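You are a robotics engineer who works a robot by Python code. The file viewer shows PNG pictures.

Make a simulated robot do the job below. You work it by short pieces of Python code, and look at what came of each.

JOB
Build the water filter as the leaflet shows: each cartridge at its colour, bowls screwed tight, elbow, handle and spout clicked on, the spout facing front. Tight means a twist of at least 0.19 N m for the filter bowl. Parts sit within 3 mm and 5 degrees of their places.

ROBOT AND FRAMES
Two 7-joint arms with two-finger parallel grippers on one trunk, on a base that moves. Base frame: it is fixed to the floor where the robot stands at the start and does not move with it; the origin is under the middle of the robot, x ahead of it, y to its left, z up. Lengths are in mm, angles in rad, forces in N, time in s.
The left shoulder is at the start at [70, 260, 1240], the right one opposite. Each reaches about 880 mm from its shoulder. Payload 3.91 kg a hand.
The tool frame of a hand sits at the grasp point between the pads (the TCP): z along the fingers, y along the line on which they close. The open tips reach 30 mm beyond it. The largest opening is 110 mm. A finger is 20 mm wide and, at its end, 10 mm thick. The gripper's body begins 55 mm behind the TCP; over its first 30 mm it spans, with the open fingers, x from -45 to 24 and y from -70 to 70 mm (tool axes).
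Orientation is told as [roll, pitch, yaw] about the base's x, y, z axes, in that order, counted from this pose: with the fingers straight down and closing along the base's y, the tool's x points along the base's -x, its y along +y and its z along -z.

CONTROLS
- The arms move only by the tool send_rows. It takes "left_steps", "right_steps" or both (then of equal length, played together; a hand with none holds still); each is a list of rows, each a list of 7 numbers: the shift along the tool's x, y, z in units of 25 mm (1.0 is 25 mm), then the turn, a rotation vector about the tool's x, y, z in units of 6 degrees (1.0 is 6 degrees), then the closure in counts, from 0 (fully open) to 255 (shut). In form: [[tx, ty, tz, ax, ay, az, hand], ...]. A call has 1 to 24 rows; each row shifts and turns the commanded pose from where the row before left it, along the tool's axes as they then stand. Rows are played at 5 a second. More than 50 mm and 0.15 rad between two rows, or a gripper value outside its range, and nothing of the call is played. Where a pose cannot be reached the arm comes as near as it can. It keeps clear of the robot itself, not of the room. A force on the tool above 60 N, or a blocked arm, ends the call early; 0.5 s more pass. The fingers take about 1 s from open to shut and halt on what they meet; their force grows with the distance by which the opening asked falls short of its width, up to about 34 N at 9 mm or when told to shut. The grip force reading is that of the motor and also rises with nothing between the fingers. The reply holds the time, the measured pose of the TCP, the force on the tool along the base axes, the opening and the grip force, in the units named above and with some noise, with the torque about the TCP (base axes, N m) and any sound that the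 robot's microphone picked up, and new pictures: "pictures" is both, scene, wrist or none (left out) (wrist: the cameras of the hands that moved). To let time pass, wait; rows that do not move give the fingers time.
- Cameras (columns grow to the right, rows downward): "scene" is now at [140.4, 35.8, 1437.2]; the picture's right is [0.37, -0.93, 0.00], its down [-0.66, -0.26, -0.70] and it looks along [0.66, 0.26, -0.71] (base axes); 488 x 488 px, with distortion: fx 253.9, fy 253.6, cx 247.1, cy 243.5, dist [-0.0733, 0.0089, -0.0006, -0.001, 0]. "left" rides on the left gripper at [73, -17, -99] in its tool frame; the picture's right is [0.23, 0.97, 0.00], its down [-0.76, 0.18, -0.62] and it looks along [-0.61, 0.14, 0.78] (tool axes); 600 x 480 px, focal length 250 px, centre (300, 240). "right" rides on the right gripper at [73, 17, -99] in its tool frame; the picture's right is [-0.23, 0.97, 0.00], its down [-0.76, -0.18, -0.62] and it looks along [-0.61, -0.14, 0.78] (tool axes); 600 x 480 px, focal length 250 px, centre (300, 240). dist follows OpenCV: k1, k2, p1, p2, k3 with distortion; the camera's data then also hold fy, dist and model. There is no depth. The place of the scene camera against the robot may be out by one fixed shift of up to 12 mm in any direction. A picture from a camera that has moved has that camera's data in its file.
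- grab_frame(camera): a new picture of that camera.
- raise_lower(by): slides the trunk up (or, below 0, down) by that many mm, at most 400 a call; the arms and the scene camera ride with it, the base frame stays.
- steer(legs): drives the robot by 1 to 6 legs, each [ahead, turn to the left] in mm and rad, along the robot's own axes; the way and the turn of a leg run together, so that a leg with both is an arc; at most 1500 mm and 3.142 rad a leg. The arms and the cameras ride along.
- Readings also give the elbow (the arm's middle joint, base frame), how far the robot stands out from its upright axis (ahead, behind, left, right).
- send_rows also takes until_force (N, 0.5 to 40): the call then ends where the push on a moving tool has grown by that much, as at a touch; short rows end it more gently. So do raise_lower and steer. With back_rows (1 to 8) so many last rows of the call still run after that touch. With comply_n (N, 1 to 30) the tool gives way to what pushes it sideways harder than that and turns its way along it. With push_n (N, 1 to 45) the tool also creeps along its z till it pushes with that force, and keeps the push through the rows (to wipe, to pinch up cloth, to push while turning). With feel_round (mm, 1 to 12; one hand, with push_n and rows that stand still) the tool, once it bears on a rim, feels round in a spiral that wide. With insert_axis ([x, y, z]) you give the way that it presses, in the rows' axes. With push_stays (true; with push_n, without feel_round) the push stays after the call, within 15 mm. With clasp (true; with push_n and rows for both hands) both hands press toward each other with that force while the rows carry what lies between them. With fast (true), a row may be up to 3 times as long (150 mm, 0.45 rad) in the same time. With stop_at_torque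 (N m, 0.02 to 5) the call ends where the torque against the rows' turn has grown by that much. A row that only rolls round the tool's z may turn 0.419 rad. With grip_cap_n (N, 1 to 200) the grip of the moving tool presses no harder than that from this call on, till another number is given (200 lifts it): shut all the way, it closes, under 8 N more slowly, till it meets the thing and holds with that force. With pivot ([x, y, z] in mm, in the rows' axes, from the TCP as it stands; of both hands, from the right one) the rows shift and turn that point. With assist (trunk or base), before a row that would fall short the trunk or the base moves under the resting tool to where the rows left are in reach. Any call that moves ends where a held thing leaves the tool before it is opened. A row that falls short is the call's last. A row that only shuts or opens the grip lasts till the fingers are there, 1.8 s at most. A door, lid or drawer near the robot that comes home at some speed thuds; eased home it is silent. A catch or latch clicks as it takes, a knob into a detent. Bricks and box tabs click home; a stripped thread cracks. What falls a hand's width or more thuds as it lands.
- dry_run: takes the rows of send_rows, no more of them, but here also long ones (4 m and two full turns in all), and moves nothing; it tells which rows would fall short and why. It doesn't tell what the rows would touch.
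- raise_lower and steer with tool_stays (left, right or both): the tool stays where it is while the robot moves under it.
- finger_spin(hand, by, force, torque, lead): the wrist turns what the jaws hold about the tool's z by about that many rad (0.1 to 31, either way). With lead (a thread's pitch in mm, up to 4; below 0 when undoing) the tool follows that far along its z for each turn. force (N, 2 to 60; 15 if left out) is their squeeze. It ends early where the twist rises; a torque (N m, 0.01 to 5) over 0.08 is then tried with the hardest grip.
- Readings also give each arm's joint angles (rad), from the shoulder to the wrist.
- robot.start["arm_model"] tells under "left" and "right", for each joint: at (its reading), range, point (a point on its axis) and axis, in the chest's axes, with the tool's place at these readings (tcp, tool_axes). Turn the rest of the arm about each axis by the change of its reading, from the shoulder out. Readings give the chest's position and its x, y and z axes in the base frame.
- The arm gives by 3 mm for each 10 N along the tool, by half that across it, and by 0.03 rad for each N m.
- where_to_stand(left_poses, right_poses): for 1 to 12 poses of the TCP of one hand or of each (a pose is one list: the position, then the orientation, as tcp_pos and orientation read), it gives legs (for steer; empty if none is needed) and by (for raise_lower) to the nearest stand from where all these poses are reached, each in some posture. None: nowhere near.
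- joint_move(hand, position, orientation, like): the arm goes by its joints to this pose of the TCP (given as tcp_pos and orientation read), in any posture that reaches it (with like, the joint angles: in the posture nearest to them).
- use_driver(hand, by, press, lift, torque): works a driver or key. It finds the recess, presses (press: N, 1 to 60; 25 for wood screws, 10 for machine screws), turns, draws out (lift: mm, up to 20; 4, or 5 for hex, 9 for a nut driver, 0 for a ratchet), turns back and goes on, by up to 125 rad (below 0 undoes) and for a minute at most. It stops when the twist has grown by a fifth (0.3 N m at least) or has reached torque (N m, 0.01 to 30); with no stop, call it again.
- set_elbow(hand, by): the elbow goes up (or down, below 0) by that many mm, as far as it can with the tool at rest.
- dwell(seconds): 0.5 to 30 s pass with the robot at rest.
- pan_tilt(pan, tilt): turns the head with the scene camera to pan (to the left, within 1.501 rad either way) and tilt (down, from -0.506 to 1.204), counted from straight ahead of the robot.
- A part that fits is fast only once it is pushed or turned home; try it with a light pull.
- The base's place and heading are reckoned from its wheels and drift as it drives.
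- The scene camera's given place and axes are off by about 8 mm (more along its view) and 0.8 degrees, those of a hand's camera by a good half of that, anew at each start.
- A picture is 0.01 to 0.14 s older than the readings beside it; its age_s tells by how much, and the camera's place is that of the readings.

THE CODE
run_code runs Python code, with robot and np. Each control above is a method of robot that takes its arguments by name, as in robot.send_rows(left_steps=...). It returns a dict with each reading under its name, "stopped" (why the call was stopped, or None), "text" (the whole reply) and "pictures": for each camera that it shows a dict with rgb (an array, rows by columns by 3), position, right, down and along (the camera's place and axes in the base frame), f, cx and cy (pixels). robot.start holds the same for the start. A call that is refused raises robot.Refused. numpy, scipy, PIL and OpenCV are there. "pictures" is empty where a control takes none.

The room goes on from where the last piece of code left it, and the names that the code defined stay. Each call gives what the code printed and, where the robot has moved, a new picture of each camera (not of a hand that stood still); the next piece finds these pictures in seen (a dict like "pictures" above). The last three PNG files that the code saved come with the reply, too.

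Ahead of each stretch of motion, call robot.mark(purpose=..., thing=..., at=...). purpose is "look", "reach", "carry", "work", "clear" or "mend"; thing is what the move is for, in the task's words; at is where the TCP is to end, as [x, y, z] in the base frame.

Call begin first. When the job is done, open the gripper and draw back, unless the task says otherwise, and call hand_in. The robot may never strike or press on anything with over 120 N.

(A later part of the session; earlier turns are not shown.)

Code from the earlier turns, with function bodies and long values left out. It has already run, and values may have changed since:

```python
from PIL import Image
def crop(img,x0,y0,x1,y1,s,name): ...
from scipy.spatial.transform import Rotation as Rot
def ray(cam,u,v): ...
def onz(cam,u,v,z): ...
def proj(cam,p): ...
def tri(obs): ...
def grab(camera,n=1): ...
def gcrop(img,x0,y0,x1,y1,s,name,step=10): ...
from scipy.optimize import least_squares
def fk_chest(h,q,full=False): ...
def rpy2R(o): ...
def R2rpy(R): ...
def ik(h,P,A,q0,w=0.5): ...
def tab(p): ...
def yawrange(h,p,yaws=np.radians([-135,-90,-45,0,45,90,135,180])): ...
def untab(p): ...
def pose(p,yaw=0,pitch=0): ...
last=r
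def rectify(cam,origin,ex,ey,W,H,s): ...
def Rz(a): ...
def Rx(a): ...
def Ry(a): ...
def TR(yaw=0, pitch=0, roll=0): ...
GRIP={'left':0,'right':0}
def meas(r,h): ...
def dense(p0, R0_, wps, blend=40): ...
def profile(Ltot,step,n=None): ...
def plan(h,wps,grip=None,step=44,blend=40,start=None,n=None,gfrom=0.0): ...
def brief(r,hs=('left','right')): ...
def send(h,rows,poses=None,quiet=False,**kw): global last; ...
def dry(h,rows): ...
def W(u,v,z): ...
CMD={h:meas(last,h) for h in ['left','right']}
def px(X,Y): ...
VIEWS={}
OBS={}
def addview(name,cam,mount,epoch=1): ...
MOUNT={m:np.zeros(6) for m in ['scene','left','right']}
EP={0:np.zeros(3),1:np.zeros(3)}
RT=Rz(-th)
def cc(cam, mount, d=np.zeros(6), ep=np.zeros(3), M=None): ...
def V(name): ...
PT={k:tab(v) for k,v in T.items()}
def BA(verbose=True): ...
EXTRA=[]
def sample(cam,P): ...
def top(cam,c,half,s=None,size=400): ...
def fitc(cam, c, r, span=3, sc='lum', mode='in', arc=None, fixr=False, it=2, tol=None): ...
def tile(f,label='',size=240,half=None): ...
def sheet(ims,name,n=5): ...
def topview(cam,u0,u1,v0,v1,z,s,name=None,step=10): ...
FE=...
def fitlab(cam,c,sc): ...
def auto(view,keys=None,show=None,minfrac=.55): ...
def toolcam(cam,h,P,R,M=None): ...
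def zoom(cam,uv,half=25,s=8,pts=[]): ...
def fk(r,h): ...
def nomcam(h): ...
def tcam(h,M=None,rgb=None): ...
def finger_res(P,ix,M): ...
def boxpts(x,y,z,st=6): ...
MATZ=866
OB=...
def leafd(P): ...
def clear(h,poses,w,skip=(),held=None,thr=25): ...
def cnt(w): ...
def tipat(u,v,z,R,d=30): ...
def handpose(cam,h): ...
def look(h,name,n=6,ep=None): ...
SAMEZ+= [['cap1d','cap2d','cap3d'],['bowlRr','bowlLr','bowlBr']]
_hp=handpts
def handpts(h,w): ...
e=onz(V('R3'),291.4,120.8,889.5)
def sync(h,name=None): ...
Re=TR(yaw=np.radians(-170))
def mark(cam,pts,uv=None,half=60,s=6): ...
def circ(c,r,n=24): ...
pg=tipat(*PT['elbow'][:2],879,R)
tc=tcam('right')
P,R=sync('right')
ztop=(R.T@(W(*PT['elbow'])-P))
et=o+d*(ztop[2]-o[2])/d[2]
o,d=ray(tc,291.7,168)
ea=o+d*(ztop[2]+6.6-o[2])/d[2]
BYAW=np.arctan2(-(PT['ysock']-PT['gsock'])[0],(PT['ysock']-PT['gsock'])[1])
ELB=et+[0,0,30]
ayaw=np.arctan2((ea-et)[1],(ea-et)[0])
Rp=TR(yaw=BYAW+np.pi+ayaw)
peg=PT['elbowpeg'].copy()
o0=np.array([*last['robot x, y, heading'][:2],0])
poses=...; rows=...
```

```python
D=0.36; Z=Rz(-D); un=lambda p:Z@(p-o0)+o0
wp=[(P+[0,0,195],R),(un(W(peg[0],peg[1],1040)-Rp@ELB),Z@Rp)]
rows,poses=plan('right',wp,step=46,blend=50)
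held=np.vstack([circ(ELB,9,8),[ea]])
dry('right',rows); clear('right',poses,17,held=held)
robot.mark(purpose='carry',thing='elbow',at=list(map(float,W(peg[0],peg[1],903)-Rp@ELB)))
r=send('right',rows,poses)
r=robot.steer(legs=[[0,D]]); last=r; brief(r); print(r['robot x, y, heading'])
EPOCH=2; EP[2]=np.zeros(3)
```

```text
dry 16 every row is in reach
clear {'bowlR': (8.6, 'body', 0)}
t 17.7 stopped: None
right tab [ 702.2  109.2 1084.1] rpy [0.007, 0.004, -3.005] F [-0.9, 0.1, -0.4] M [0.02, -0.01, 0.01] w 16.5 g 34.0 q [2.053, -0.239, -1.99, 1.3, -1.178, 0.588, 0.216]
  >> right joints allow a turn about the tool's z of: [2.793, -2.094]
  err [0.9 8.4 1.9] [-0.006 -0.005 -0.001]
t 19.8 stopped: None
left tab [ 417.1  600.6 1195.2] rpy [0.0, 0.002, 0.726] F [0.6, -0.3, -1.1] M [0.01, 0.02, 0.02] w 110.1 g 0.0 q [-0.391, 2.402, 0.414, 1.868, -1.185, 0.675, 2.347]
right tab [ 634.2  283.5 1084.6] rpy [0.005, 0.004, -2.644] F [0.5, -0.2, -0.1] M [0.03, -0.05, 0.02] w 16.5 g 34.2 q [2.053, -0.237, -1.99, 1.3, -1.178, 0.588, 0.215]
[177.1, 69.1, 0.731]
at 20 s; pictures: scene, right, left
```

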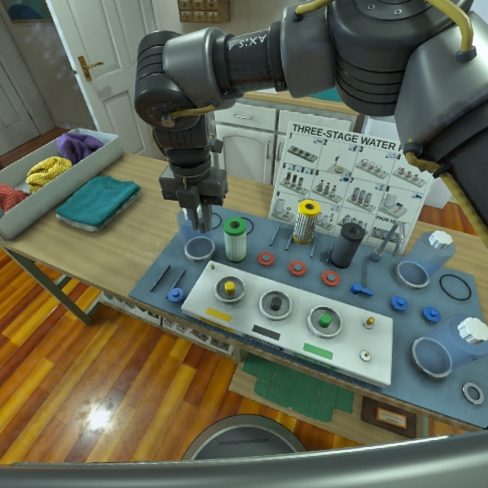

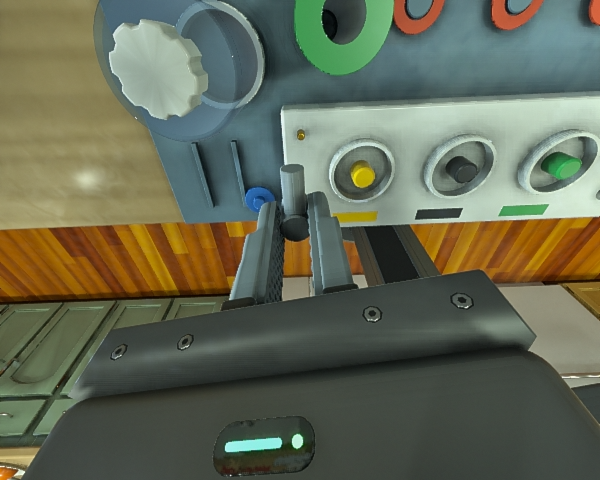

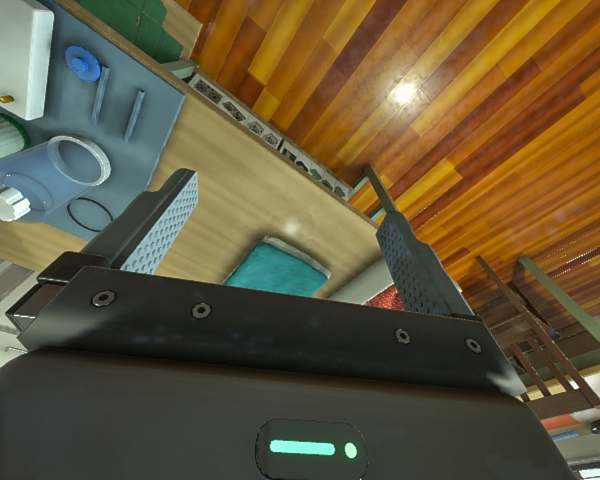

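```python
print(last['text'])
CMD['right']=meas(last,'right')
R6=look('right','R6'); S6=look('scene','S6'); L6=grab('left',6); addview('L6',L6,'left',2)
for k in FE: FE[k].setdefault('span',3)
ims=[]
for v in ['R6','S6','L6']: ims+=auto(v)
sheet(ims,'a.png',8); BA(1)
Image.fromarray(mark(V('R6'),[PT['elbowpeg']],half=30,s=12)).save('b.png')
```

```text
clock: 19.8
left_tcp_pos: [214.0, 699.2, 1195.2]
left_orientation: [0.0, 0.002, 0.726]
left_force: [0.6, -0.3, -1.1]
left_moment: [0.01, 0.02, 0.02]
left_width: 110.1
left_grip_force: 0.0
left_joint angles: [-0.391, 2.402, 0.414, 1.868, -1.185, 0.675, 2.347]
left_elbow: [-7.1, 585.8, 1496.4]
right_tcp_pos: [517.5, 463.5, 1084.6]
right_orientation: [0.005, 0.004, -2.644]
right_force: [0.5, -0.2, -0.1]
right_moment: [0.03, -0.05, 0.02]
right_width: 16.5
right_grip_force: 34.2
right_joint angles: [2.053, -0.237, -1.99, 1.3, -1.178, 0.588, 0.215]
right_elbow: [565.4, 224.0, 1395.8]
trunk travel left (down, up): [-750.0, 190.0]
robot x, y, heading: [177.1, 69.1, 0.731]
stands out: [613.0, 284.0, 589.0, 329.0]
chest position: [175.2, 69.0, 1240.2]
chest axes: [[0.7477, 0.6641, -0.0004], [-0.6641, 0.7477, 0.0], [0.0003, 0.0002, 1.0]]
head pan, tilt: [-0.072, 0.852]
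R6 cam-cmd [ 2.8 -0.9 -1.1] [-0.9  1.9 -1.7] read-cmd [0. 0. 0.] fk-cmd [ 0.8 -0.7 -0.1]
R6 {'gcart': [2.38, -0.54, 12.83, 0.64], 'ysock': [3.3, -0.26, 32.03, 0.99], 'ksock': [3.26, 0.31, 32.08, 1.0], 'gsock': [3.24, 0.81, 32.01, 0.88], 'klab': [3.7, 0.5, 15.3, 59.2], 'glab': [3.5, 1.0, 14.8, 59.2], 'cap1d': [3.79, -0.59, 20.14, 0.74], 'bowlLr': [2.95, -0.83, 36.87, 0.77]}
S6 {'or3': [1.91, -2.43, 39.13, 1.0], 'red1': [2.61, -2.13, 23.32, 1.0], 'red2': [2.61, -2.03, 23.37, 1.0], 'red3': [2.54, -2.06, 23.33, 1.0], 'gcart': [2.76, -2.33, 12.25, 1.0], 'ycart': [2.13, -2.64, 12.27, 1.0], 'ysock': [3.04, -1.8, 31.91, 1.0], 'ksock': [2.8, -1.92, 31.83, 1.0], 'gsock': [2.5, -2.16, 31.93, 1.0], 'ylab': [2.8, -1.7, 15.0, 59.4], 'klab': [2.8, -2.1, 15.5, 59.4], 'glab': [2.5, -2.0, 15.3, 59.5], 'cap2d': [2.22, -2.22, 20.1, 0.99], 'cap3d': [1.75, -1.95, 20.21, 1.0], 'cap1d': [3.21, -1.75, 20.11, 1.0], 'collar': [1.96, -2.49, 13.18, 1.0], 'bowlRr': [2.16, -2.3, 36.9, 1.0], 'bowlLr': [2.81, -2.31, 36.2, 1.0]}
L6 {'or1': [-1.3, -0.02, 39.03, 0.78], 'or2': [-1.35, 0.09, 39.21, 0.64], 'cap1d': [-0.94, 0.74, 20.67, 1.0], 'bowlLr': [-0.77, 0.16, 36.79, 0.82]}
scene [ 0.3  5.5 -1.1] [ 0.0026 -0.0056 -0.0132]
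left [ 3.  -1.2  1.2] [-0.0011 -0.0019  0.0071]
right [ 1.7 -4.  -2.7] [0.0027 0.0067 0.0128]
EP {0: array([-0.491,  1.911, -0.003]), 2: array([-1.31e+00, -3.50e-02,  1.00e-03])}
S0 30 rms 0.40 d [-0.9 -1.5  0.3] [-0.2 -0.2 -0.9] []
L0 25 rms 0.28 d [0.1 0.2 0.3] [-0.  -0.5  0.4] []
R0 20 rms 0.41 d [-0.  -0.1 -0.2] [-0.6  0.1 -0. ] [('mat_FR', np.float64(1.0))]
S1 25 rms 0.60 d [ 0.9  0.3 -0.2] [0.  0.2 0.7] [('mat_FL', np.float64(2.0)), ('mat_FR', np.float64(1.3)), ('base_FL', np.float64(1.0)), ('elbow', np.float64(1.1))]
L1 11 rms 0.31 d [-0.1 -0.2 -0.3] [-0.2  0.8 -0.6] []
R1 24 rms 0.28 d [-0.3  0.2 -0.1] [ 0.2  1.1 -0.6] []
R3 7 rms 0.20 d [ 0.2 -0.  -0. ] [-0.3 -0.5 -0. ] []
S3 19 rms 0.11 d [ 0.8  0.2 -0.1] [-0.1  0.2  0.2] []
R4 4 rms 0.12 d [ 0.1 -0.  -0.2] [-0.1 -0.4 -0.3] []
R6 8 rms 0.10 d [-0.3  0.   0.5] [-0.7  1.3 -0.1] []
S6 18 rms 0.07 d [-1.3  0.4 -0.2] [ 0.2 -0.3  0.8] []
L6 4 rms 0.17 d [ 0.4 -0.   0.2] [-0.5 -1.6  0.6] []
at 20 s; pictures: a.png, b.png
```

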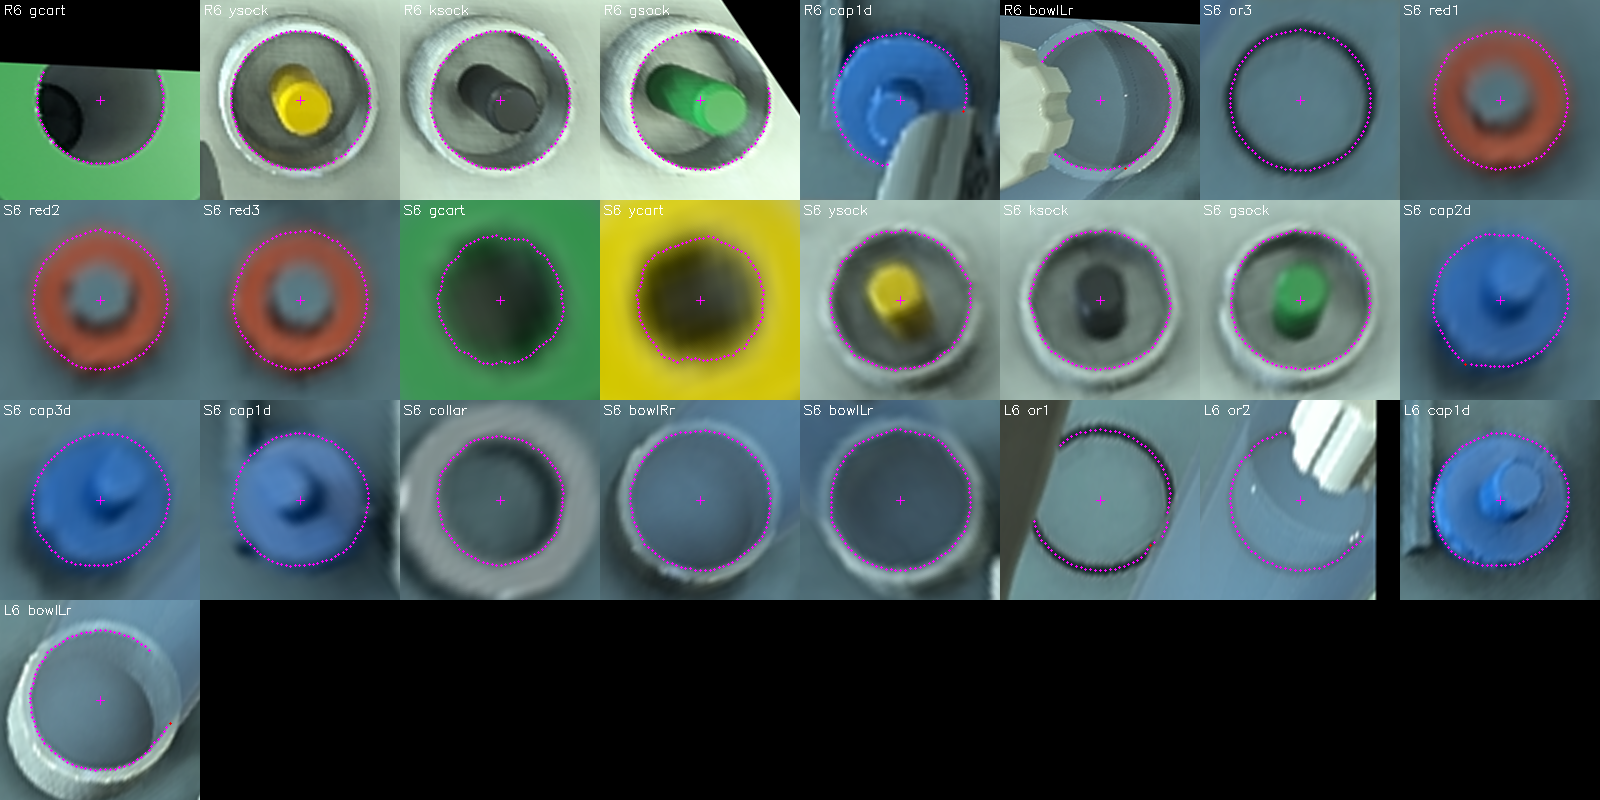

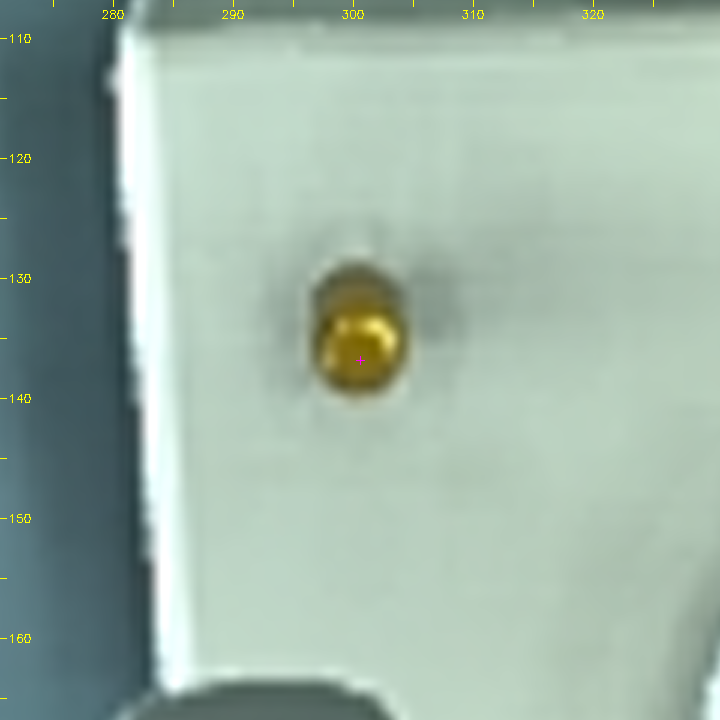

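```python
import inspect
VSIG=dict(hand=[1.,1.,.8,.0015,.0015,.0015],scene=[2,2,2,.003,.003,.003])
def BA(verbose=True):
    names=[k for k in PT if sum(1 for (v,f) in OBS if f==k)>=2]
    vs=[v for v in VIEWS if any(a==v for a,f in OBS)]; ms=list(MOUNT); eps=[e for e in EP if e!=1]
    sc=np.array([1,1,1,1e-3,1e-3,1e-3])
    x0=np.concatenate([PT[k] for k in names]+[MOUNT[m]/sc for m in ms]+[VIEWS[v]['d']/sc for v in vs]+[EP[e]*[1,1,1e3] for e in eps])
    ix={k:i for i,k in enumerate(names)}
    byv={v:[(ix[f],o,f) for (a,f),o in OBS.items() if a==v and f in ix] for v in vs}
    def un(x):
        n=len(names)*3; P=x[:n].reshape(-1,3); M={m:x[n+6*i:n+6*i+6]*sc for i,m in enumerate(ms)}; n+=18
        D={v:x[n+6*i:n+6*i+6]*sc for i,v in enumerate(vs)}; n+=6*len(vs)
        E={1:np.zeros(3)}; E.update({e:x[n+3*i:n+3*i+3]*[1,1,1e-3] for i,e in enumerate(eps)})
        return P,M,D,E
    cache={}
    def res(x,det=False):
        P,M,D,E=un(x); out=[]; dd={}
        for v in vs:
            w=VIEWS[v]; I=[b[0] for b in byv[v]]
            key=(D[v].tobytes(),E[w['epoch']].tobytes(),M[w['mount']].tobytes(),P[I].tobytes())
            if not det and (v,key) in cache: out+=cache[(v,key)]; continue
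            c=cc(w['cam'],w['mount'],D[v],E[w['epoch']],M[w['mount']]); oo=[]
            if I:
                o=np.array([b[1] for b in byv[v]]); e=np.atleast_2d(proj(c,P[I]))-o[:,:2]
                z=e/o[:,2:]; nz=np.linalg.norm(z,axis=1,keepdims=True)+1e-9
                oo.append((z*np.sqrt(np.log1p((nz/2)**2))*2/nz).ravel()); dd[v]=(e,[b[2] for b in byv[v]])
            oo.append(D[v]/VSIG['scene' if w['mount']=='scene' else 'hand']); cache[(v,key)]=oo; out+=oo
        for m in ms: out.append(M[m]/([8,8,10,.012,.012,.012] if m=='scene' else [3,3,4,.006,.006,.006]))
        for e in eps: out.append(E[e]/[10,10,.02])
        for g in SAMEZ:
            z=np.array([P[ix[k],2] for k in g if k in ix])
            if len(z)>1: out.append((z-z.mean())/.15)
        for fn in EXTRA: out.append(fn(P,ix,M))
        return dd if det else np.concatenate(out)
    s=least_squares(res,x0,max_nfev=12,ftol=1e-4); P,M,D,E=un(s.x)
    for k in names: PT[k]=P[ix[k]].copy()
    MOUNT.update(M); EP.update(E)
    for v in vs: VIEWS[v]['d']=D[v]
    if verbose:
        for m in ms: print(m,np.round(M[m][:3],1),np.round(M[m][3:],4))
        print('EP',{e:np.round(E[e],3) for e in eps})
        for v,(e,f) in list(res(s.x,True).items())[-4:]:
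            n=np.linalg.norm(e,axis=1); print(v,len(n),'rms %.2f'%np.sqrt((n**2).mean()),'d',np.round(D[v][:3],1),np.round(D[v][3:]*1e3,1),[(f[i],round(n[i],1)) for i in np.where(n>1.0)[0]])
        if verbose>1: print({k:np.round(PT[k],1).tolist() for k in names})
def truepose(name):
    h=VIEWS[name]['mount']; c=V(name); t=tcam(h)
    A=np.array([c['right'],c['down'],c['along']]).T; At=np.array([t['right'],t['down'],t['along']]).T
    R=A@At.T; P=c['position']-R@(t['position']-PT['_o'+h])
    return RT.T@P,RT.T@R
def resect(name):
    w=VIEWS[name]; I=[(PT[f],o) for (a,f),o in OBS.items() if a==name]
    if not I: return
    X=np.array([i[0] for i in I]); o=np.array([i[1] for i in I]); sg=np.array(VSIG['scene' if w['mount']=='scene' else 'hand'])
    f=lambda d: np.r_[((np.atleast_2d(proj(cc(w['cam'],w['mount'],d*sg,EP[w['epoch']]),X))-o[:,:2])/o[:,2:]).ravel(),d]
    s=least_squares(f,np.zeros(6),loss='soft_l1',f_scale=2); w['d']=s.x*sg
    print(name,'resect',len(I),np.round(w['d'][:3],1),np.round(w['d'][3:]*1e3,1),'res',np.round(np.abs(s.fun[:-6]).max(),1))
def reg(h,name,keys=None,setcmd=True,n=6):
    c=look(h,name,n); ims=auto(name,keys); resect(name); P,R=truepose(name)
    print(' true',np.round(tab(P),1),'vs plan',np.round(tab(P-CMD[h][0]),1),np.round(RT@Rot.from_matrix(R@CMD[h][1].T).as_rotvec()*1e3,1))
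    if setcmd: CMD[h]=(P,CMD[h][1] if setcmd!='full' else R)
    return ims
OBS[('R6','elbowpeg')]=(300.6,136.0,.25)
BA(2)
CMD['right']=truepose('R6'); print(tab(CMD['right'][0]))
peg=PT['elbowpeg'].copy()
rows,poses=plan('right',[(W(peg[0],peg[1],1000)-Rp@ELB,Rp),(W(peg[0],peg[1],921)-Rp@ELB,Rp)],step=35)
dry('right',rows); clear('right',poses+[(W(peg[0],peg[1],903)-Rp@ELB,Rp)],17,held=held)
```

```text
scene [ 0.3  5.5 -1.4] [ 0.0025 -0.0058 -0.0135]
left [ 3.1 -1.2  1.3] [-0.0007 -0.0018  0.0072]
right [ 1.6 -3.8 -2.6] [0.0029 0.007  0.0125]
EP {0: array([-0.684,  1.516, -0.002]), 2: array([-1.28e+00, -1.35e-01,  1.00e-03])}
R4 4 rms 0.11 d [ 0.3 -0.1 -0.3] [-0.1 -0.2 -0.2] []
R6 9 rms 0.08 d [-0.6 -0.   0.6] [-0.5  0.8 -0.1] []
S6 18 rms 0.07 d [-1.3  0.4 -0.2] [ 0.3 -0.3  0.7] []
L6 4 rms 0.11 d [ 1.  -0.1  0.3] [-0.3 -1.   0.4] []
{'base_FL': [511.8, 297.2, 901.7], 'base_BL': [661.1, 295.9, 901.7], 'base_BR': [655.6, -160.4, 901.7], 'base_FR': [508.5, -158.9, 901.7], 'ypeg': [593.8, 210.7, 924.4], 'kpeg': [592.9, 97.9, 924.4], 'gpeg': [591.5, -14.0, 924.4], 'spoutpeg': [621.9, -106.5, 926.0], 'handlepeg': [547.9, -107.2, 915.7], 'elbowpeg': [639.0, 277.1, 914.5], 'mat_FL': [508.5, 458.4, 862.6], 'mat_FR': [497.0, -400.3, 862.6], 'gcart': [725.4, 249.8, 988.8], 'ycart': [861.6, 89.2, 988.8], 'red1': [738.8, 166.1, 876.8], 'red2': [737.7, 76.3, 876.8], 'or1': [824.1, 384.8, 868.9], 'or2': [837.4, 281.1, 868.9], 'or3': [830.9, -342.8, 868.9], 'red3': [736.8, -13.6, 876.8], 'ylab': [528.6, 210.6, 902.9], 'klab': [527.4, 98.7, 902.9], 'glab': [526.1, -13.3, 902.8], 'ysock': [594.6, 209.9, 916.7], 'ksock': [593.3, 97.9, 916.7], 'gsock': [592.1, -14.1, 916.7], '_tip': [9.7, 29.9, 55.1], '_scr': [22.7, 45.5, 25.0], '_scr2': [-62.4, -62.4, -0.0], '_oleft': [-0.4, -0.3, -0.2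], '_oright': [0.1, 0.2, 0.1], 'cap2d': [718.9, -187.2, 879.5], 'cap3d': [715.5, -265.4, 879.4], 'cap1d': [548.4, 337.2, 879.4], 'collar': [557.6, -342.6, 872.6], 'bowlRr': [605.4, -256.0, 882.8], 'bowlLr': [705.0, 353.0, 882.8], 'elbow': [638.1, -357.9, 895.7]}
[ 635.01874624  283.46913183 1084.07698383]
dry 5 every row is in reach
clear {'bowlL': (12.4, 'body', 5)}
at 20 s; pictures: scene
```

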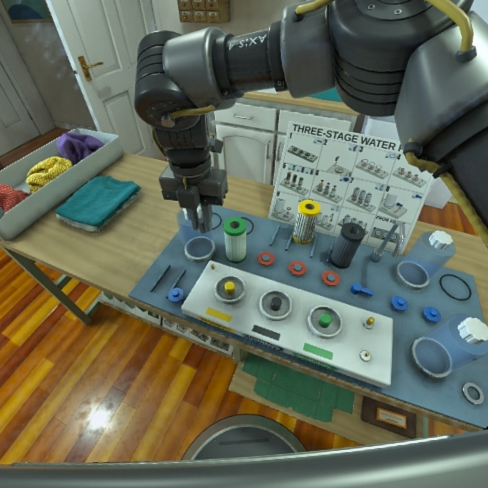

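```python
r=send('right',rows,poses)
ims=reg('right','R7',['ysock','ksock','gsock','ylab','klab','cap1d','bowlLr'],setcmd='full')
P,R=CMD['right']; print('foot',np.round(tab(P+R@ELB),1),'peg',peg)
R7=VIEWS['R7']['cam']
Image.fromarray(mark(V('R7'),np.vstack([circ(peg,4,12),circ([*peg[:2],902.8],4,12)]),half=60,s=8)).save('b.png'); sheet(ims,'a.png',8)
```

```text
t 21.3 stopped: None
right tab [636.3 275.2 964.2] rpy [-0.003, 0.003, -2.645] F [-0.1, 0.3, -0.8] M [0.01, 0.02, 0.01] w 16.5 g 33.8 q [1.824, -0.229, -2.063, 1.332, -1.086, 0.361, 0.25]
  >> right joints allow a turn about the tool's z of: [2.967, -2.269]
  err [-2.4 -1.7  1. ] [ 0.004 -0.001 -0.001]
R7 cam-cmd [-1.4 -2.7  0.2] [ 1.7 -0.6 -3.2] read-cmd [-2.4 -1.7  1. ] fk-cmd [-2.8 -1.5  1.4]
R7 {'ysock': [-1.78, -0.45, 32.14, 0.74], 'ksock': [-1.86, -0.01, 32.19, 1.0], 'bowlLr': [-1.96, -0.68, 36.95, 0.82]}
R7 resect 3 [1.7 1.  0.4] [ 0.2 -0.4  0.5] res 0.5
 true [637.9 275.3 963.6] vs plan [-0.8 -1.7  0.5] [ 1.8 -1.  -1.9]
foot [638.3 275.5 921.5] peg [639.00516272 277.11625036 914.51276815]
at 21 s; pictures: scene, right, b.png, a.png
```

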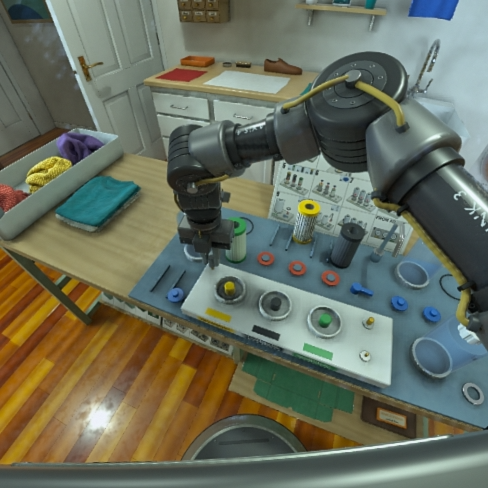

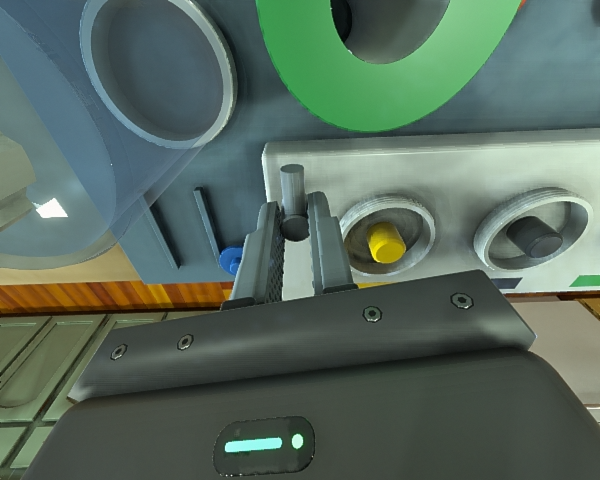

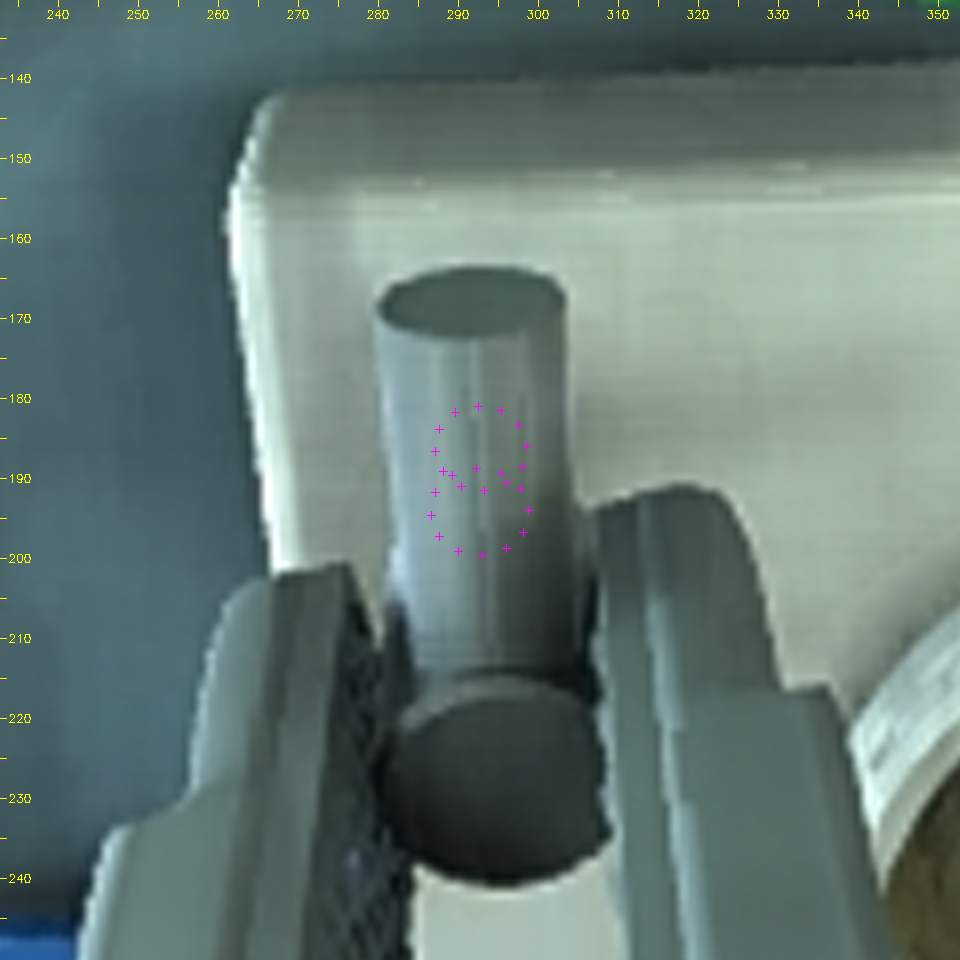

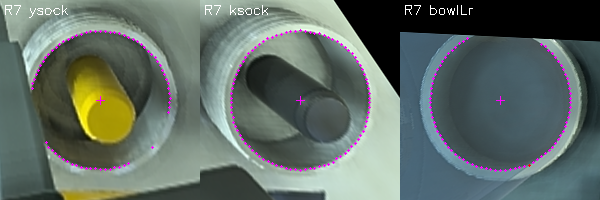

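```python
robot.mark(purpose='work',thing='elbow',at=list(map(float,W(peg[0],peg[1],903)-Rp@ELB)))
rows,poses=plan('right',[(W(peg[0],peg[1],917)-Rp@ELB,Rp)],n=1)
r2,p2=plan('right',[(W(peg[0],peg[1],902)-Rp@ELB,Rp)],n=5,start=poses[-1])
r=send('right',rows+r2,poses+p2,until_force=5)
ims=reg('right','R8',['ysock','ksock','bowlLr'],setcmd='full')
P,R=CMD['right']; print('foot',np.round(tab(P+R@ELB),1))
```

```text
t 22.7 stopped: None
right tab [638.2 278.5 944. ] rpy [-0.003, 0.003, -2.645] F [-0.2, -0.7, 0.5] M [0.0, -0.05, 0.01] w 16.5 g 33.4 q [1.784, -0.243, -2.087, 1.293, -1.07, 0.347, 0.23]
  >> right joints allow a turn about the tool's z of: [2.967, -2.094]
  err [-0.5  1.6 -0.2] [ 0.004 -0.001 -0.001]
R8 cam-cmd [1.4 0.9 0.3] [ 1.5  0.1 -2.6] read-cmd [-0.5  1.6 -0.2] fk-cmd [-0.3  1.2  0.8]
R8 {'ysock': [-0.88, 0.74, 32.14, 0.57], 'ksock': [-0.91, 1.07, 32.23, 0.7], 'bowlLr': [-1.28, 0.46, 36.9, 0.83]}
R8 resect 3 [ 1.3 -0.1  0.3] [-0.2 -0.3 -0. ] res 0.2
 true [640.  277.9 944.7] vs plan [1.4 1.  0.6] [ 1.2 -0.1 -1.8]
foot [640.4 278.1 902.6]
at 23 s; pictures: scene, right
```

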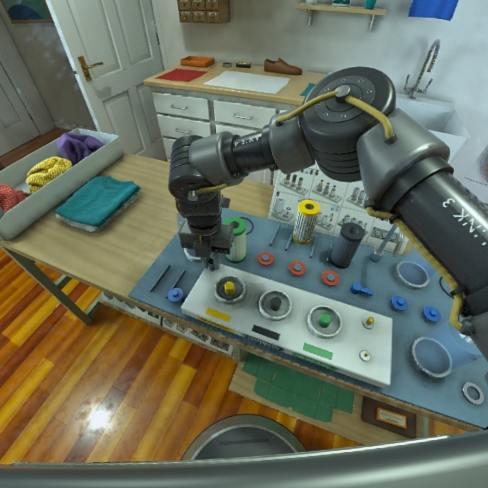

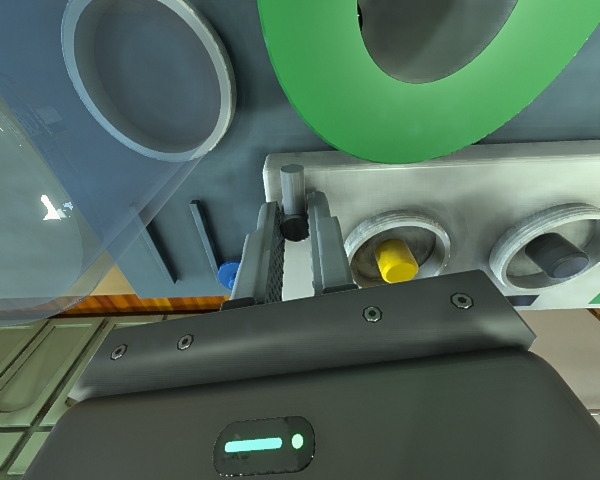

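```python
r=send('right',[[0,0,0,0,0,0,255]]*5,push_n=18)
ims=reg('right','R9',['ysock','ksock','bowlLr'],setcmd='full')
P,R=CMD['right']; print('foot',np.round(tab(P+R@ELB),1))
sheet([zoom(VIEWS[v]['cam'],(293,205),50,6) for v in ['R5','R8','R9']],'a.png',3)
```

```text
t 23.9 stopped: None
right tab [638.1 277.3 944.4] rpy [0.001, 0.005, -2.648] F [1.9, -3.5, 16.8] M [-0.05, -0.01, 0.04] w 16.5 g 33.5 q [1.782, -0.244, -2.089, 1.288, -1.072, 0.346, 0.229]
  >> right joints allow a turn about the tool's z of: [2.967, -2.269]
  >> heard: snap
R9 cam-cmd [ 2.5  0.1 -0.4] [ 2.4  1.4 -0.1] read-cmd [0. 0. 0.] fk-cmd [ 1.2 -0.5  0.3]
R9 {'ksock': [-0.19, 1.82, 32.09, 0.72], 'bowlLr': [-0.51, 0.52, 36.89, 0.83]}
R9 resect 2 [ 0.8 -0.5  0.6] [-0.4 -0.1  0.7] res 0.4
 true [639.9 277.1 944.5] vs plan [ 1.8 -0.1  0.1] [2.  1.5 1.5]
foot [640.4 277.4 902.4]
at 24 s; pictures: scene, a.png
```

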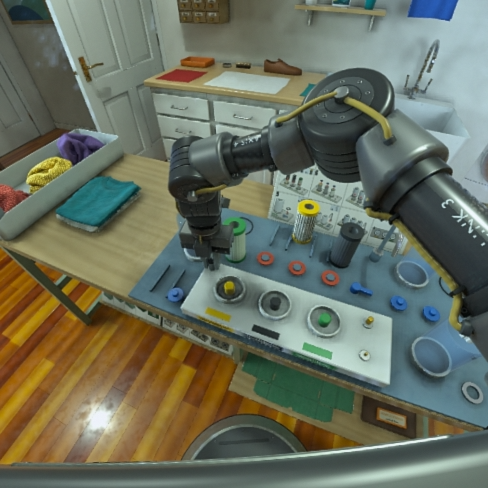

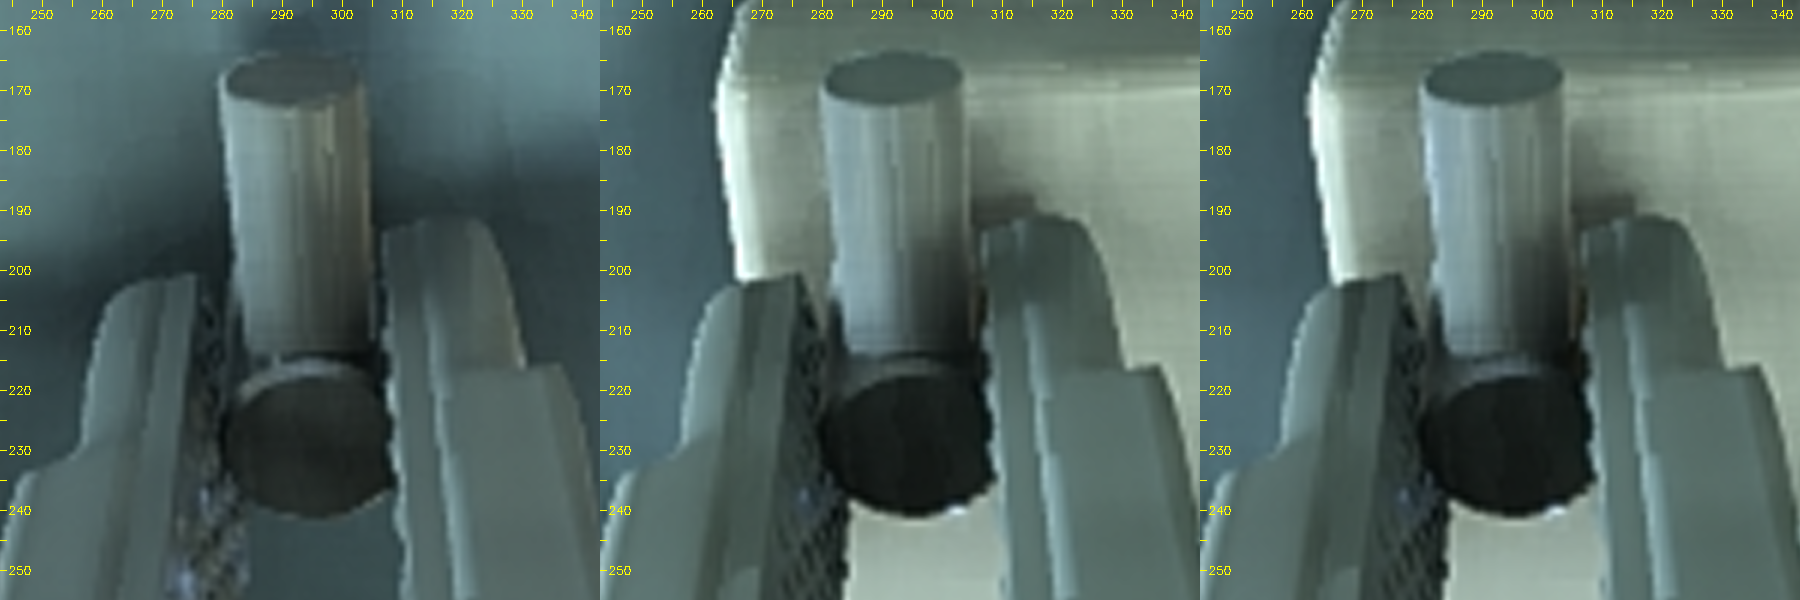

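```python
P,R=CMD['right']
robot.mark(purpose='clear',thing='elbow',at=list(map(float,W(620,240,1100))))
rows=[[0,0,-4.5/25,0,0,0,cnt(40)],[0,0,0,0,0,0,cnt(40)]]
GRIP['right']=cnt(40)
r2,poses=plan('right',[(P+[0,0,90],R),(W(600,200,1110),TR(np.radians(-170)))],step=44)
clear('right',poses,40)
r=send('right',rows+r2,poses)
Ra=look('right','R10'); auto('R10',['ysock','ksock','gsock','ylab','klab','glab']); resect('R10')
topview(V('R10'),600,700,230,320,932,8,'a.png')
r=robot.steer(legs=[[0,-D]]); last=r; brief(r); print(r['robot x, y, heading'])
EPOCH=3; EP[3]=np.zeros(3)
```

```text
clear {'bowlL': (19.0, 'body', 0)}
t 26.2 stopped: None
right tab [ 600.5  200.3 1108.1] rpy [0.005, -0.002, -2.654] F [-0.2, -0.2, 0.3] M [0.01, 0.01, -0.01] w 39.7 g 0.0 q [2.093, -0.007, -1.817, 1.751, -1.232, 0.473, 0.44]
  >> right joints allow a turn about the tool's z of: [2.618, -3.665]
  err [ 0.5  0.3 -1.9] [-0.005 -0.001  0.003]
R10 cam-cmd [ 0.1 -0.5 -2.5] [-4.4  2.7  3.1] read-cmd [ 0.5  0.3 -1.9] fk-cmd [-0.   0.5 -3.1]
R10 {'ysock': [-2.67, -0.52, 32.18, 0.92], 'ksock': [-2.69, -0.26, 32.14, 0.96], 'gsock': [-2.53, 0.22, 32.14, 1.0], 'ylab': [-2.5, -0.4, 14.5, 58.8], 'klab': [-2.4, -0.1, 15.4, 59.5], 'glab': [-2.3, 0.4, 14.8, 59.0]}
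R10 resect 6 [2.3 1.3 0.7] [-0.3 -0.8  0.1] res 0.7
t 28.3 stopped: None
left tab [ 611.4  483.5 1195.7] rpy [-0.003, 0.002, 0.365] F [-0.3, 0.4, -0.7] M [-0.01, 0.0, -0.02] w 110.1 g 0.0 q [-0.391, 2.402, 0.414, 1.869, -1.185, 0.674, 2.347]
right tab [ 640.6   42.5 1107.4] rpy [0.005, -0.001, -3.014] F [0.1, 0.1, -0.6] M [-0.01, 0.02, 0.03] w 39.7 g 0.1 q [2.093, -0.007, -1.817, 1.747, -1.232, 0.475, 0.438]
[175.3, 69.1, 0.367]
at 28 s; pictures: scene, right, left, a.png
```

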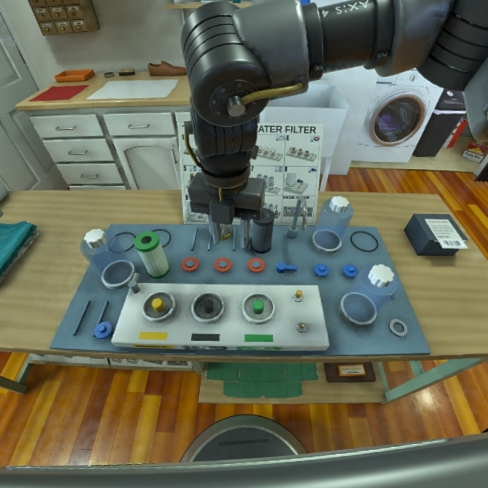

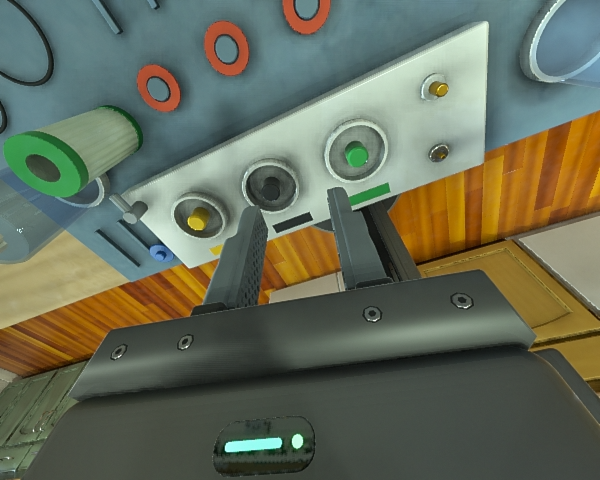

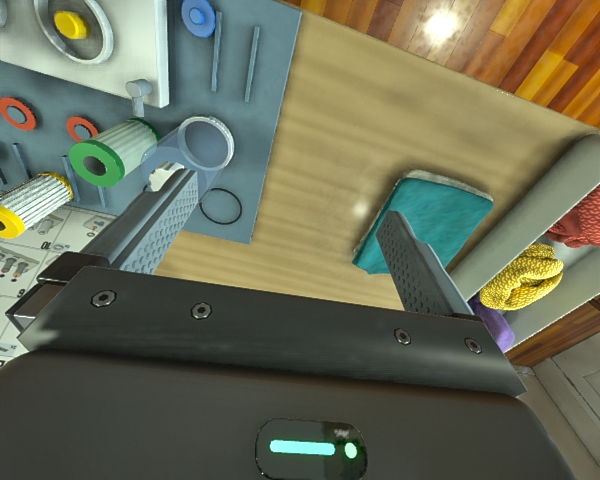

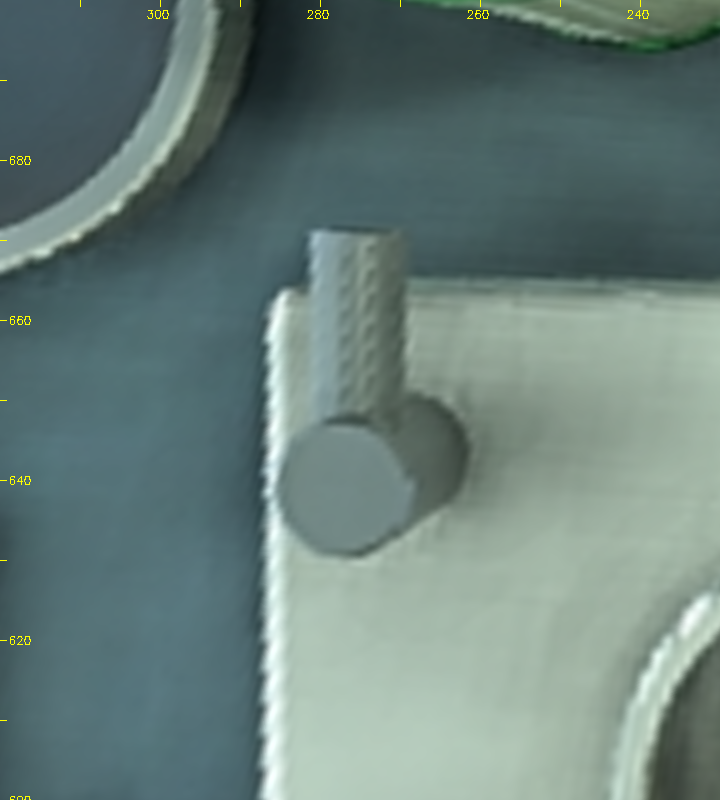

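```python
for h in ['left','right']: CMD[h]=meas(last,h)
look('right','R11'); look('left','L11'); look('scene','S11')
ims=auto('R11')+auto('L11')+auto('S11'); BA(2)
for h,v in [('left','L11'),('right','R11')]: CMD[h]=truepose(v); print(h,tab(CMD[h][0]))
def send2(L,Rr,quiet=False,**kw):
    global last
    (rl,pl_),(rr,pr_)=L,Rr; n=max(len(rl),len(rr))
    rl=rl+[[0,0,0,0,0,0,rl[-1][6]]]*(n-len(rl)); rr=rr+[[0,0,0,0,0,0,rr[-1][6]]]*(n-len(rr))
    for i in range(0,n,24):
        r=robot.send_rows(left_steps=rl[i:i+24],right_steps=rr[i:i+24],**kw); last=r
        if r['stopped']: break
    for h,rw,ps in [('left',rl,pl_),('right',rr,pr_)]:
        GRIP[h]=rw[-1][6]; CMD[h]=meas(r,h) if r['stopped'] else ps[-1]
    brief(r)
    for h,ps in [('left',pl_),('right',pr_)]: print('  err',h,np.round(tab(meas(r,h)[0]-ps[-1][0]),1))
    return r
def dry2(L,Rr):
    rl,rr=L[0],Rr[0]; n=max(len(rl),len(rr))
    rl=rl+[[0,0,0,0,0,0,rl[-1][6]]]*(n-len(rl)); rr=rr+[[0,0,0,0,0,0,rr[-1][6]]]*(n-len(rr))
    print('dry2',n,robot.dry_run(left_steps=rl[:24],right_steps=rr[:24])['text'])
def ins(h,wps,**k):  # dry-run of a whole route in long rows
    p,R=k.get('start',CMD[h]); rows=[]
    for q,Q in wps:
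        rows.append([*map(float,R.T@(q-p)/25),*map(float,Rot.from_matrix(R.T@Q).as_rotvec()/np.radians(6)),float(GRIP[h])]); p,R=q,Q
    print(h,robot.dry_run(**{h+'_steps':rows})['text'])
rad=np.radians
RoL=TR(rad(-140)); RoR=TR(rad(-262))
o1,o3=PT['or1'],PT['or3']
clear('left',[(W(o1[0],o1[1],MATZ+30),RoL)],98); clear('right',[(W(o3[0],o3[1],MATZ+30),RoR)],98)
clear('left',[(W(*PT['or2'][:2],MATZ+30),TR(rad(-160)))],98)
LP=plan('left',[(W(o1[0],o1[1]+10,1090),TR(rad(-125))),(W(o1[0],o1[1],985),RoL)],grip=cnt(98))
RP=plan('right',[(W(720,-250,1120),TR(rad(-235))),(W(o3[0],o3[1],1090),RoR),(W(o3[0],o3[1],985),RoR)],grip=cnt(98),n=len(LP[0]))
dry2(LP,RP); clear('left',LP[1],110); clear('right',RP[1],98)
ins('left',[(W(o1[0],o1[1],985),RoL),(W(o1[0],o1[1],896),RoL),(W(o1[0],o1[1],1080),RoL),(W(594,210,1080),RoL),(W(594,210,930),RoL),(W(837,281,1060),RoL),(W(837,281,896),TR(rad(-160))),(W(837,281,1060),RoL),(W(594,98,1060),RoL),(W(594,98,930),RoL)])
ins('right',[(W(o3[0],o3[1],1085),RoR),(W(o3[0],o3[1],896),RoR),(W(o3[0],o3[1],1080),RoR),(W(594,-14,1080),RoR),(W(594,-14,930),RoR)])
```

```text
R11 cam-cmd [ 1.3 -1.   0.6] [1.1 0.2 0.7] read-cmd [0. 0. 0.] fk-cmd [-0.4  1.   0.2]
L11 cam-cmd [-1.4 -1.1  1.2] [ 1.9 -2.1  2.5] read-cmd [0. 0. 0.] fk-cmd [-1.3 -0.5 -0.2]
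R11 {'red1': [0.21, -0.2, 23.13, 1.0], 'red2': [0.39, -0.36, 23.01, 1.0], 'gcart': [-0.32, -0.1, 12.88, 1.0], 'ysock': [0.09, -0.65, 32.12, 0.98], 'ksock': [0.08, -0.6, 32.15, 0.88], 'gsock': [0.05, -0.64, 32.27, 1.0], 'klab': [0.2, -0.7, 15.2, 59.2], 'cap1d': [0.37, -0.42, 20.48, 0.86]}
L11 {'or1': [0.74, 0.46, 39.3, 0.91], 'red1': [1.23, -0.37, 23.37, 0.63], 'red2': [1.09, -0.77, 23.43, 0.76], 'gcart': [1.03, -0.3, 12.79, 1.0], 'ysock': [0.48, -0.55, 32.34, 0.68], 'cap1d': [-0.1, -0.24, 20.78, 0.7], 'bowlLr': [0.81, 0.06, 37.05, 0.8]}
S11 {'or1': [-0.58, 0.59, 39.25, 0.77], 'or3': [-0.21, 0.26, 39.29, 1.0], 'red1': [-0.19, 0.7, 23.56, 1.0], 'red2': [-0.14, 0.84, 23.4, 1.0], 'red3': [-0.08, 0.7, 23.47, 1.0], 'gcart': [-0.51, 0.29, 12.23, 1.0], 'ysock': [-0.49, 0.96, 31.91, 0.99], 'ksock': [-0.69, 1.08, 31.84, 1.0], 'gsock': [-0.47, 0.78, 31.95, 1.0], 'ylab': [-0.2, 0.8, 15.4, 59.3], 'klab': [-0.8, 0.9, 15.2, 59.1], 'glab': [-0.8, 0.7, 14.7, 59.1], 'cap2d': [-0.52, 0.47, 19.97, 1.0], 'cap3d': [-0.55, 1.23, 19.77, 1.0], 'cap1d': [-0.24, 0.83, 20.21, 1.0], 'collar': [-0.6, 0.28, 13.18, 1.0], 'bowlRr': [-0.63, 0.6, 36.98, 1.0], 'bowlLr': [-0.78, 0.41, 36.34, 1.0]}
scene [ 0.4  5.9 -1.9] [ 0.0033 -0.0059 -0.0136]
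left [ 3.3 -1.6  1. ] [-0.0016 -0.0018  0.0072]
right [ 1.5 -3.9 -3.1] [0.0019 0.0072 0.0128]
EP {0: array([-0.712,  1.559, -0.002]), 2: array([-0.118,  0.074,  0.001]), 3: array([-0.11 ,  0.425, -0.001])}
R10 6 rms 0.10 d [1.2 0.9 0.5] [-0.2 -0.7 -0.2] []
R11 8 rms 0.12 d [-0.1  0.4 -0.2] [ 0.   0.6 -0.2] []
L11 7 rms 0.18 d [-0.1 -0.2 -0.6] [ 0.3  0.3 -0.5] []
S11 18 rms 0.11 d [ 0.9 -0.8 -0.1] [ 0.2 -0.1  0.8] []
{'base_FL': [511.9, 297.4, 901.9], 'base_BL': [661.2, 296.1, 901.9], 'base_BR': [655.7, -160.5, 901.9], 'base_FR': [508.5, -158.9, 901.9], 'ypeg': [593.8, 210.8, 924.6], 'kpeg': [592.9, 98.0, 924.6], 'gpeg': [591.5, -14.0, 924.6], 'spoutpeg': [622.0, -106.5, 926.2], 'handlepeg': [547.9, -107.2, 915.8], 'elbowpeg': [639.1, 277.3, 914.7], 'mat_FL': [508.6, 458.6, 862.8], 'mat_FR': [496.9, -400.5, 862.8], 'gcart': [725.5, 249.9, 989.1], 'ycart': [861.9, 89.3, 989.1], 'red1': [739.0, 166.2, 877.0], 'red2': [738.0, 76.3, 877.0], 'or1': [824.2, 385.0, 869.2], 'or2': [837.6, 281.3, 869.2], 'or3': [831.2, -343.1, 869.2], 'red3': [737.0, -13.6, 877.0], 'ylab': [528.7, 210.8, 903.0], 'klab': [527.4, 98.7, 902.9], 'glab': [526.1, -13.2, 902.9], 'ysock': [594.6, 210.0, 916.8], 'ksock': [593.3, 98.0, 916.8], 'gsock': [592.1, -14.0, 916.8], '_tip': [9.7, 29.9, 55.1], '_scr': [22.9, 45.5, 25.0], '_scr2': [-62.5, -62.5, 0.0], '_oleft': [-0.2, -0.3, -0.1], '_oright': [0.3, 0.1, -0.1], 'cap2d': [719.0, -187.3, 879.7], 'cap3d': [715.7, -265.5, 879.7], 'cap1d': [548.5, 337.4, 879.7], 'collar': [557.6, -342.7, 872.8], 'bowlRr': [605.4, -256.1, 883.0], 'bowlLr': [705.1, 353.1, 883.0], 'elbow': [638.1, -358.0, 895.9]}
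left [ 610.38917637  481.93634617 1196.38154612]
right [ 642.15085706   41.80312186 1107.9625877 ]
clear {}
clear {}
clear {}
dry2 21 left hand would fall short: row 14, 15, 16, 17, 18, 19, 20, 21 (row 14: joint 2, 5 at its end (1 is at the shoulder); short by 8.0 mm and 0.07 rad; another posture of the arm reaches the last pose; with assist the robot looks for a place from which the rows are in reach)
clear {}
clear {}
left left hand would fall short: row 1, 2, 3, 4, 5, 6, 7, 8, 9, 10 (row 1: joint 1, 2 at its end (1 is at the shoulder); short by 80.0 mm and 0.628 rad; the last pose is in reach with the trunk moved by 150.0 mm; with assist the robot looks for a place from which the rows are in reach)
right every row is in reach
at 28 s; pictures: scene
```

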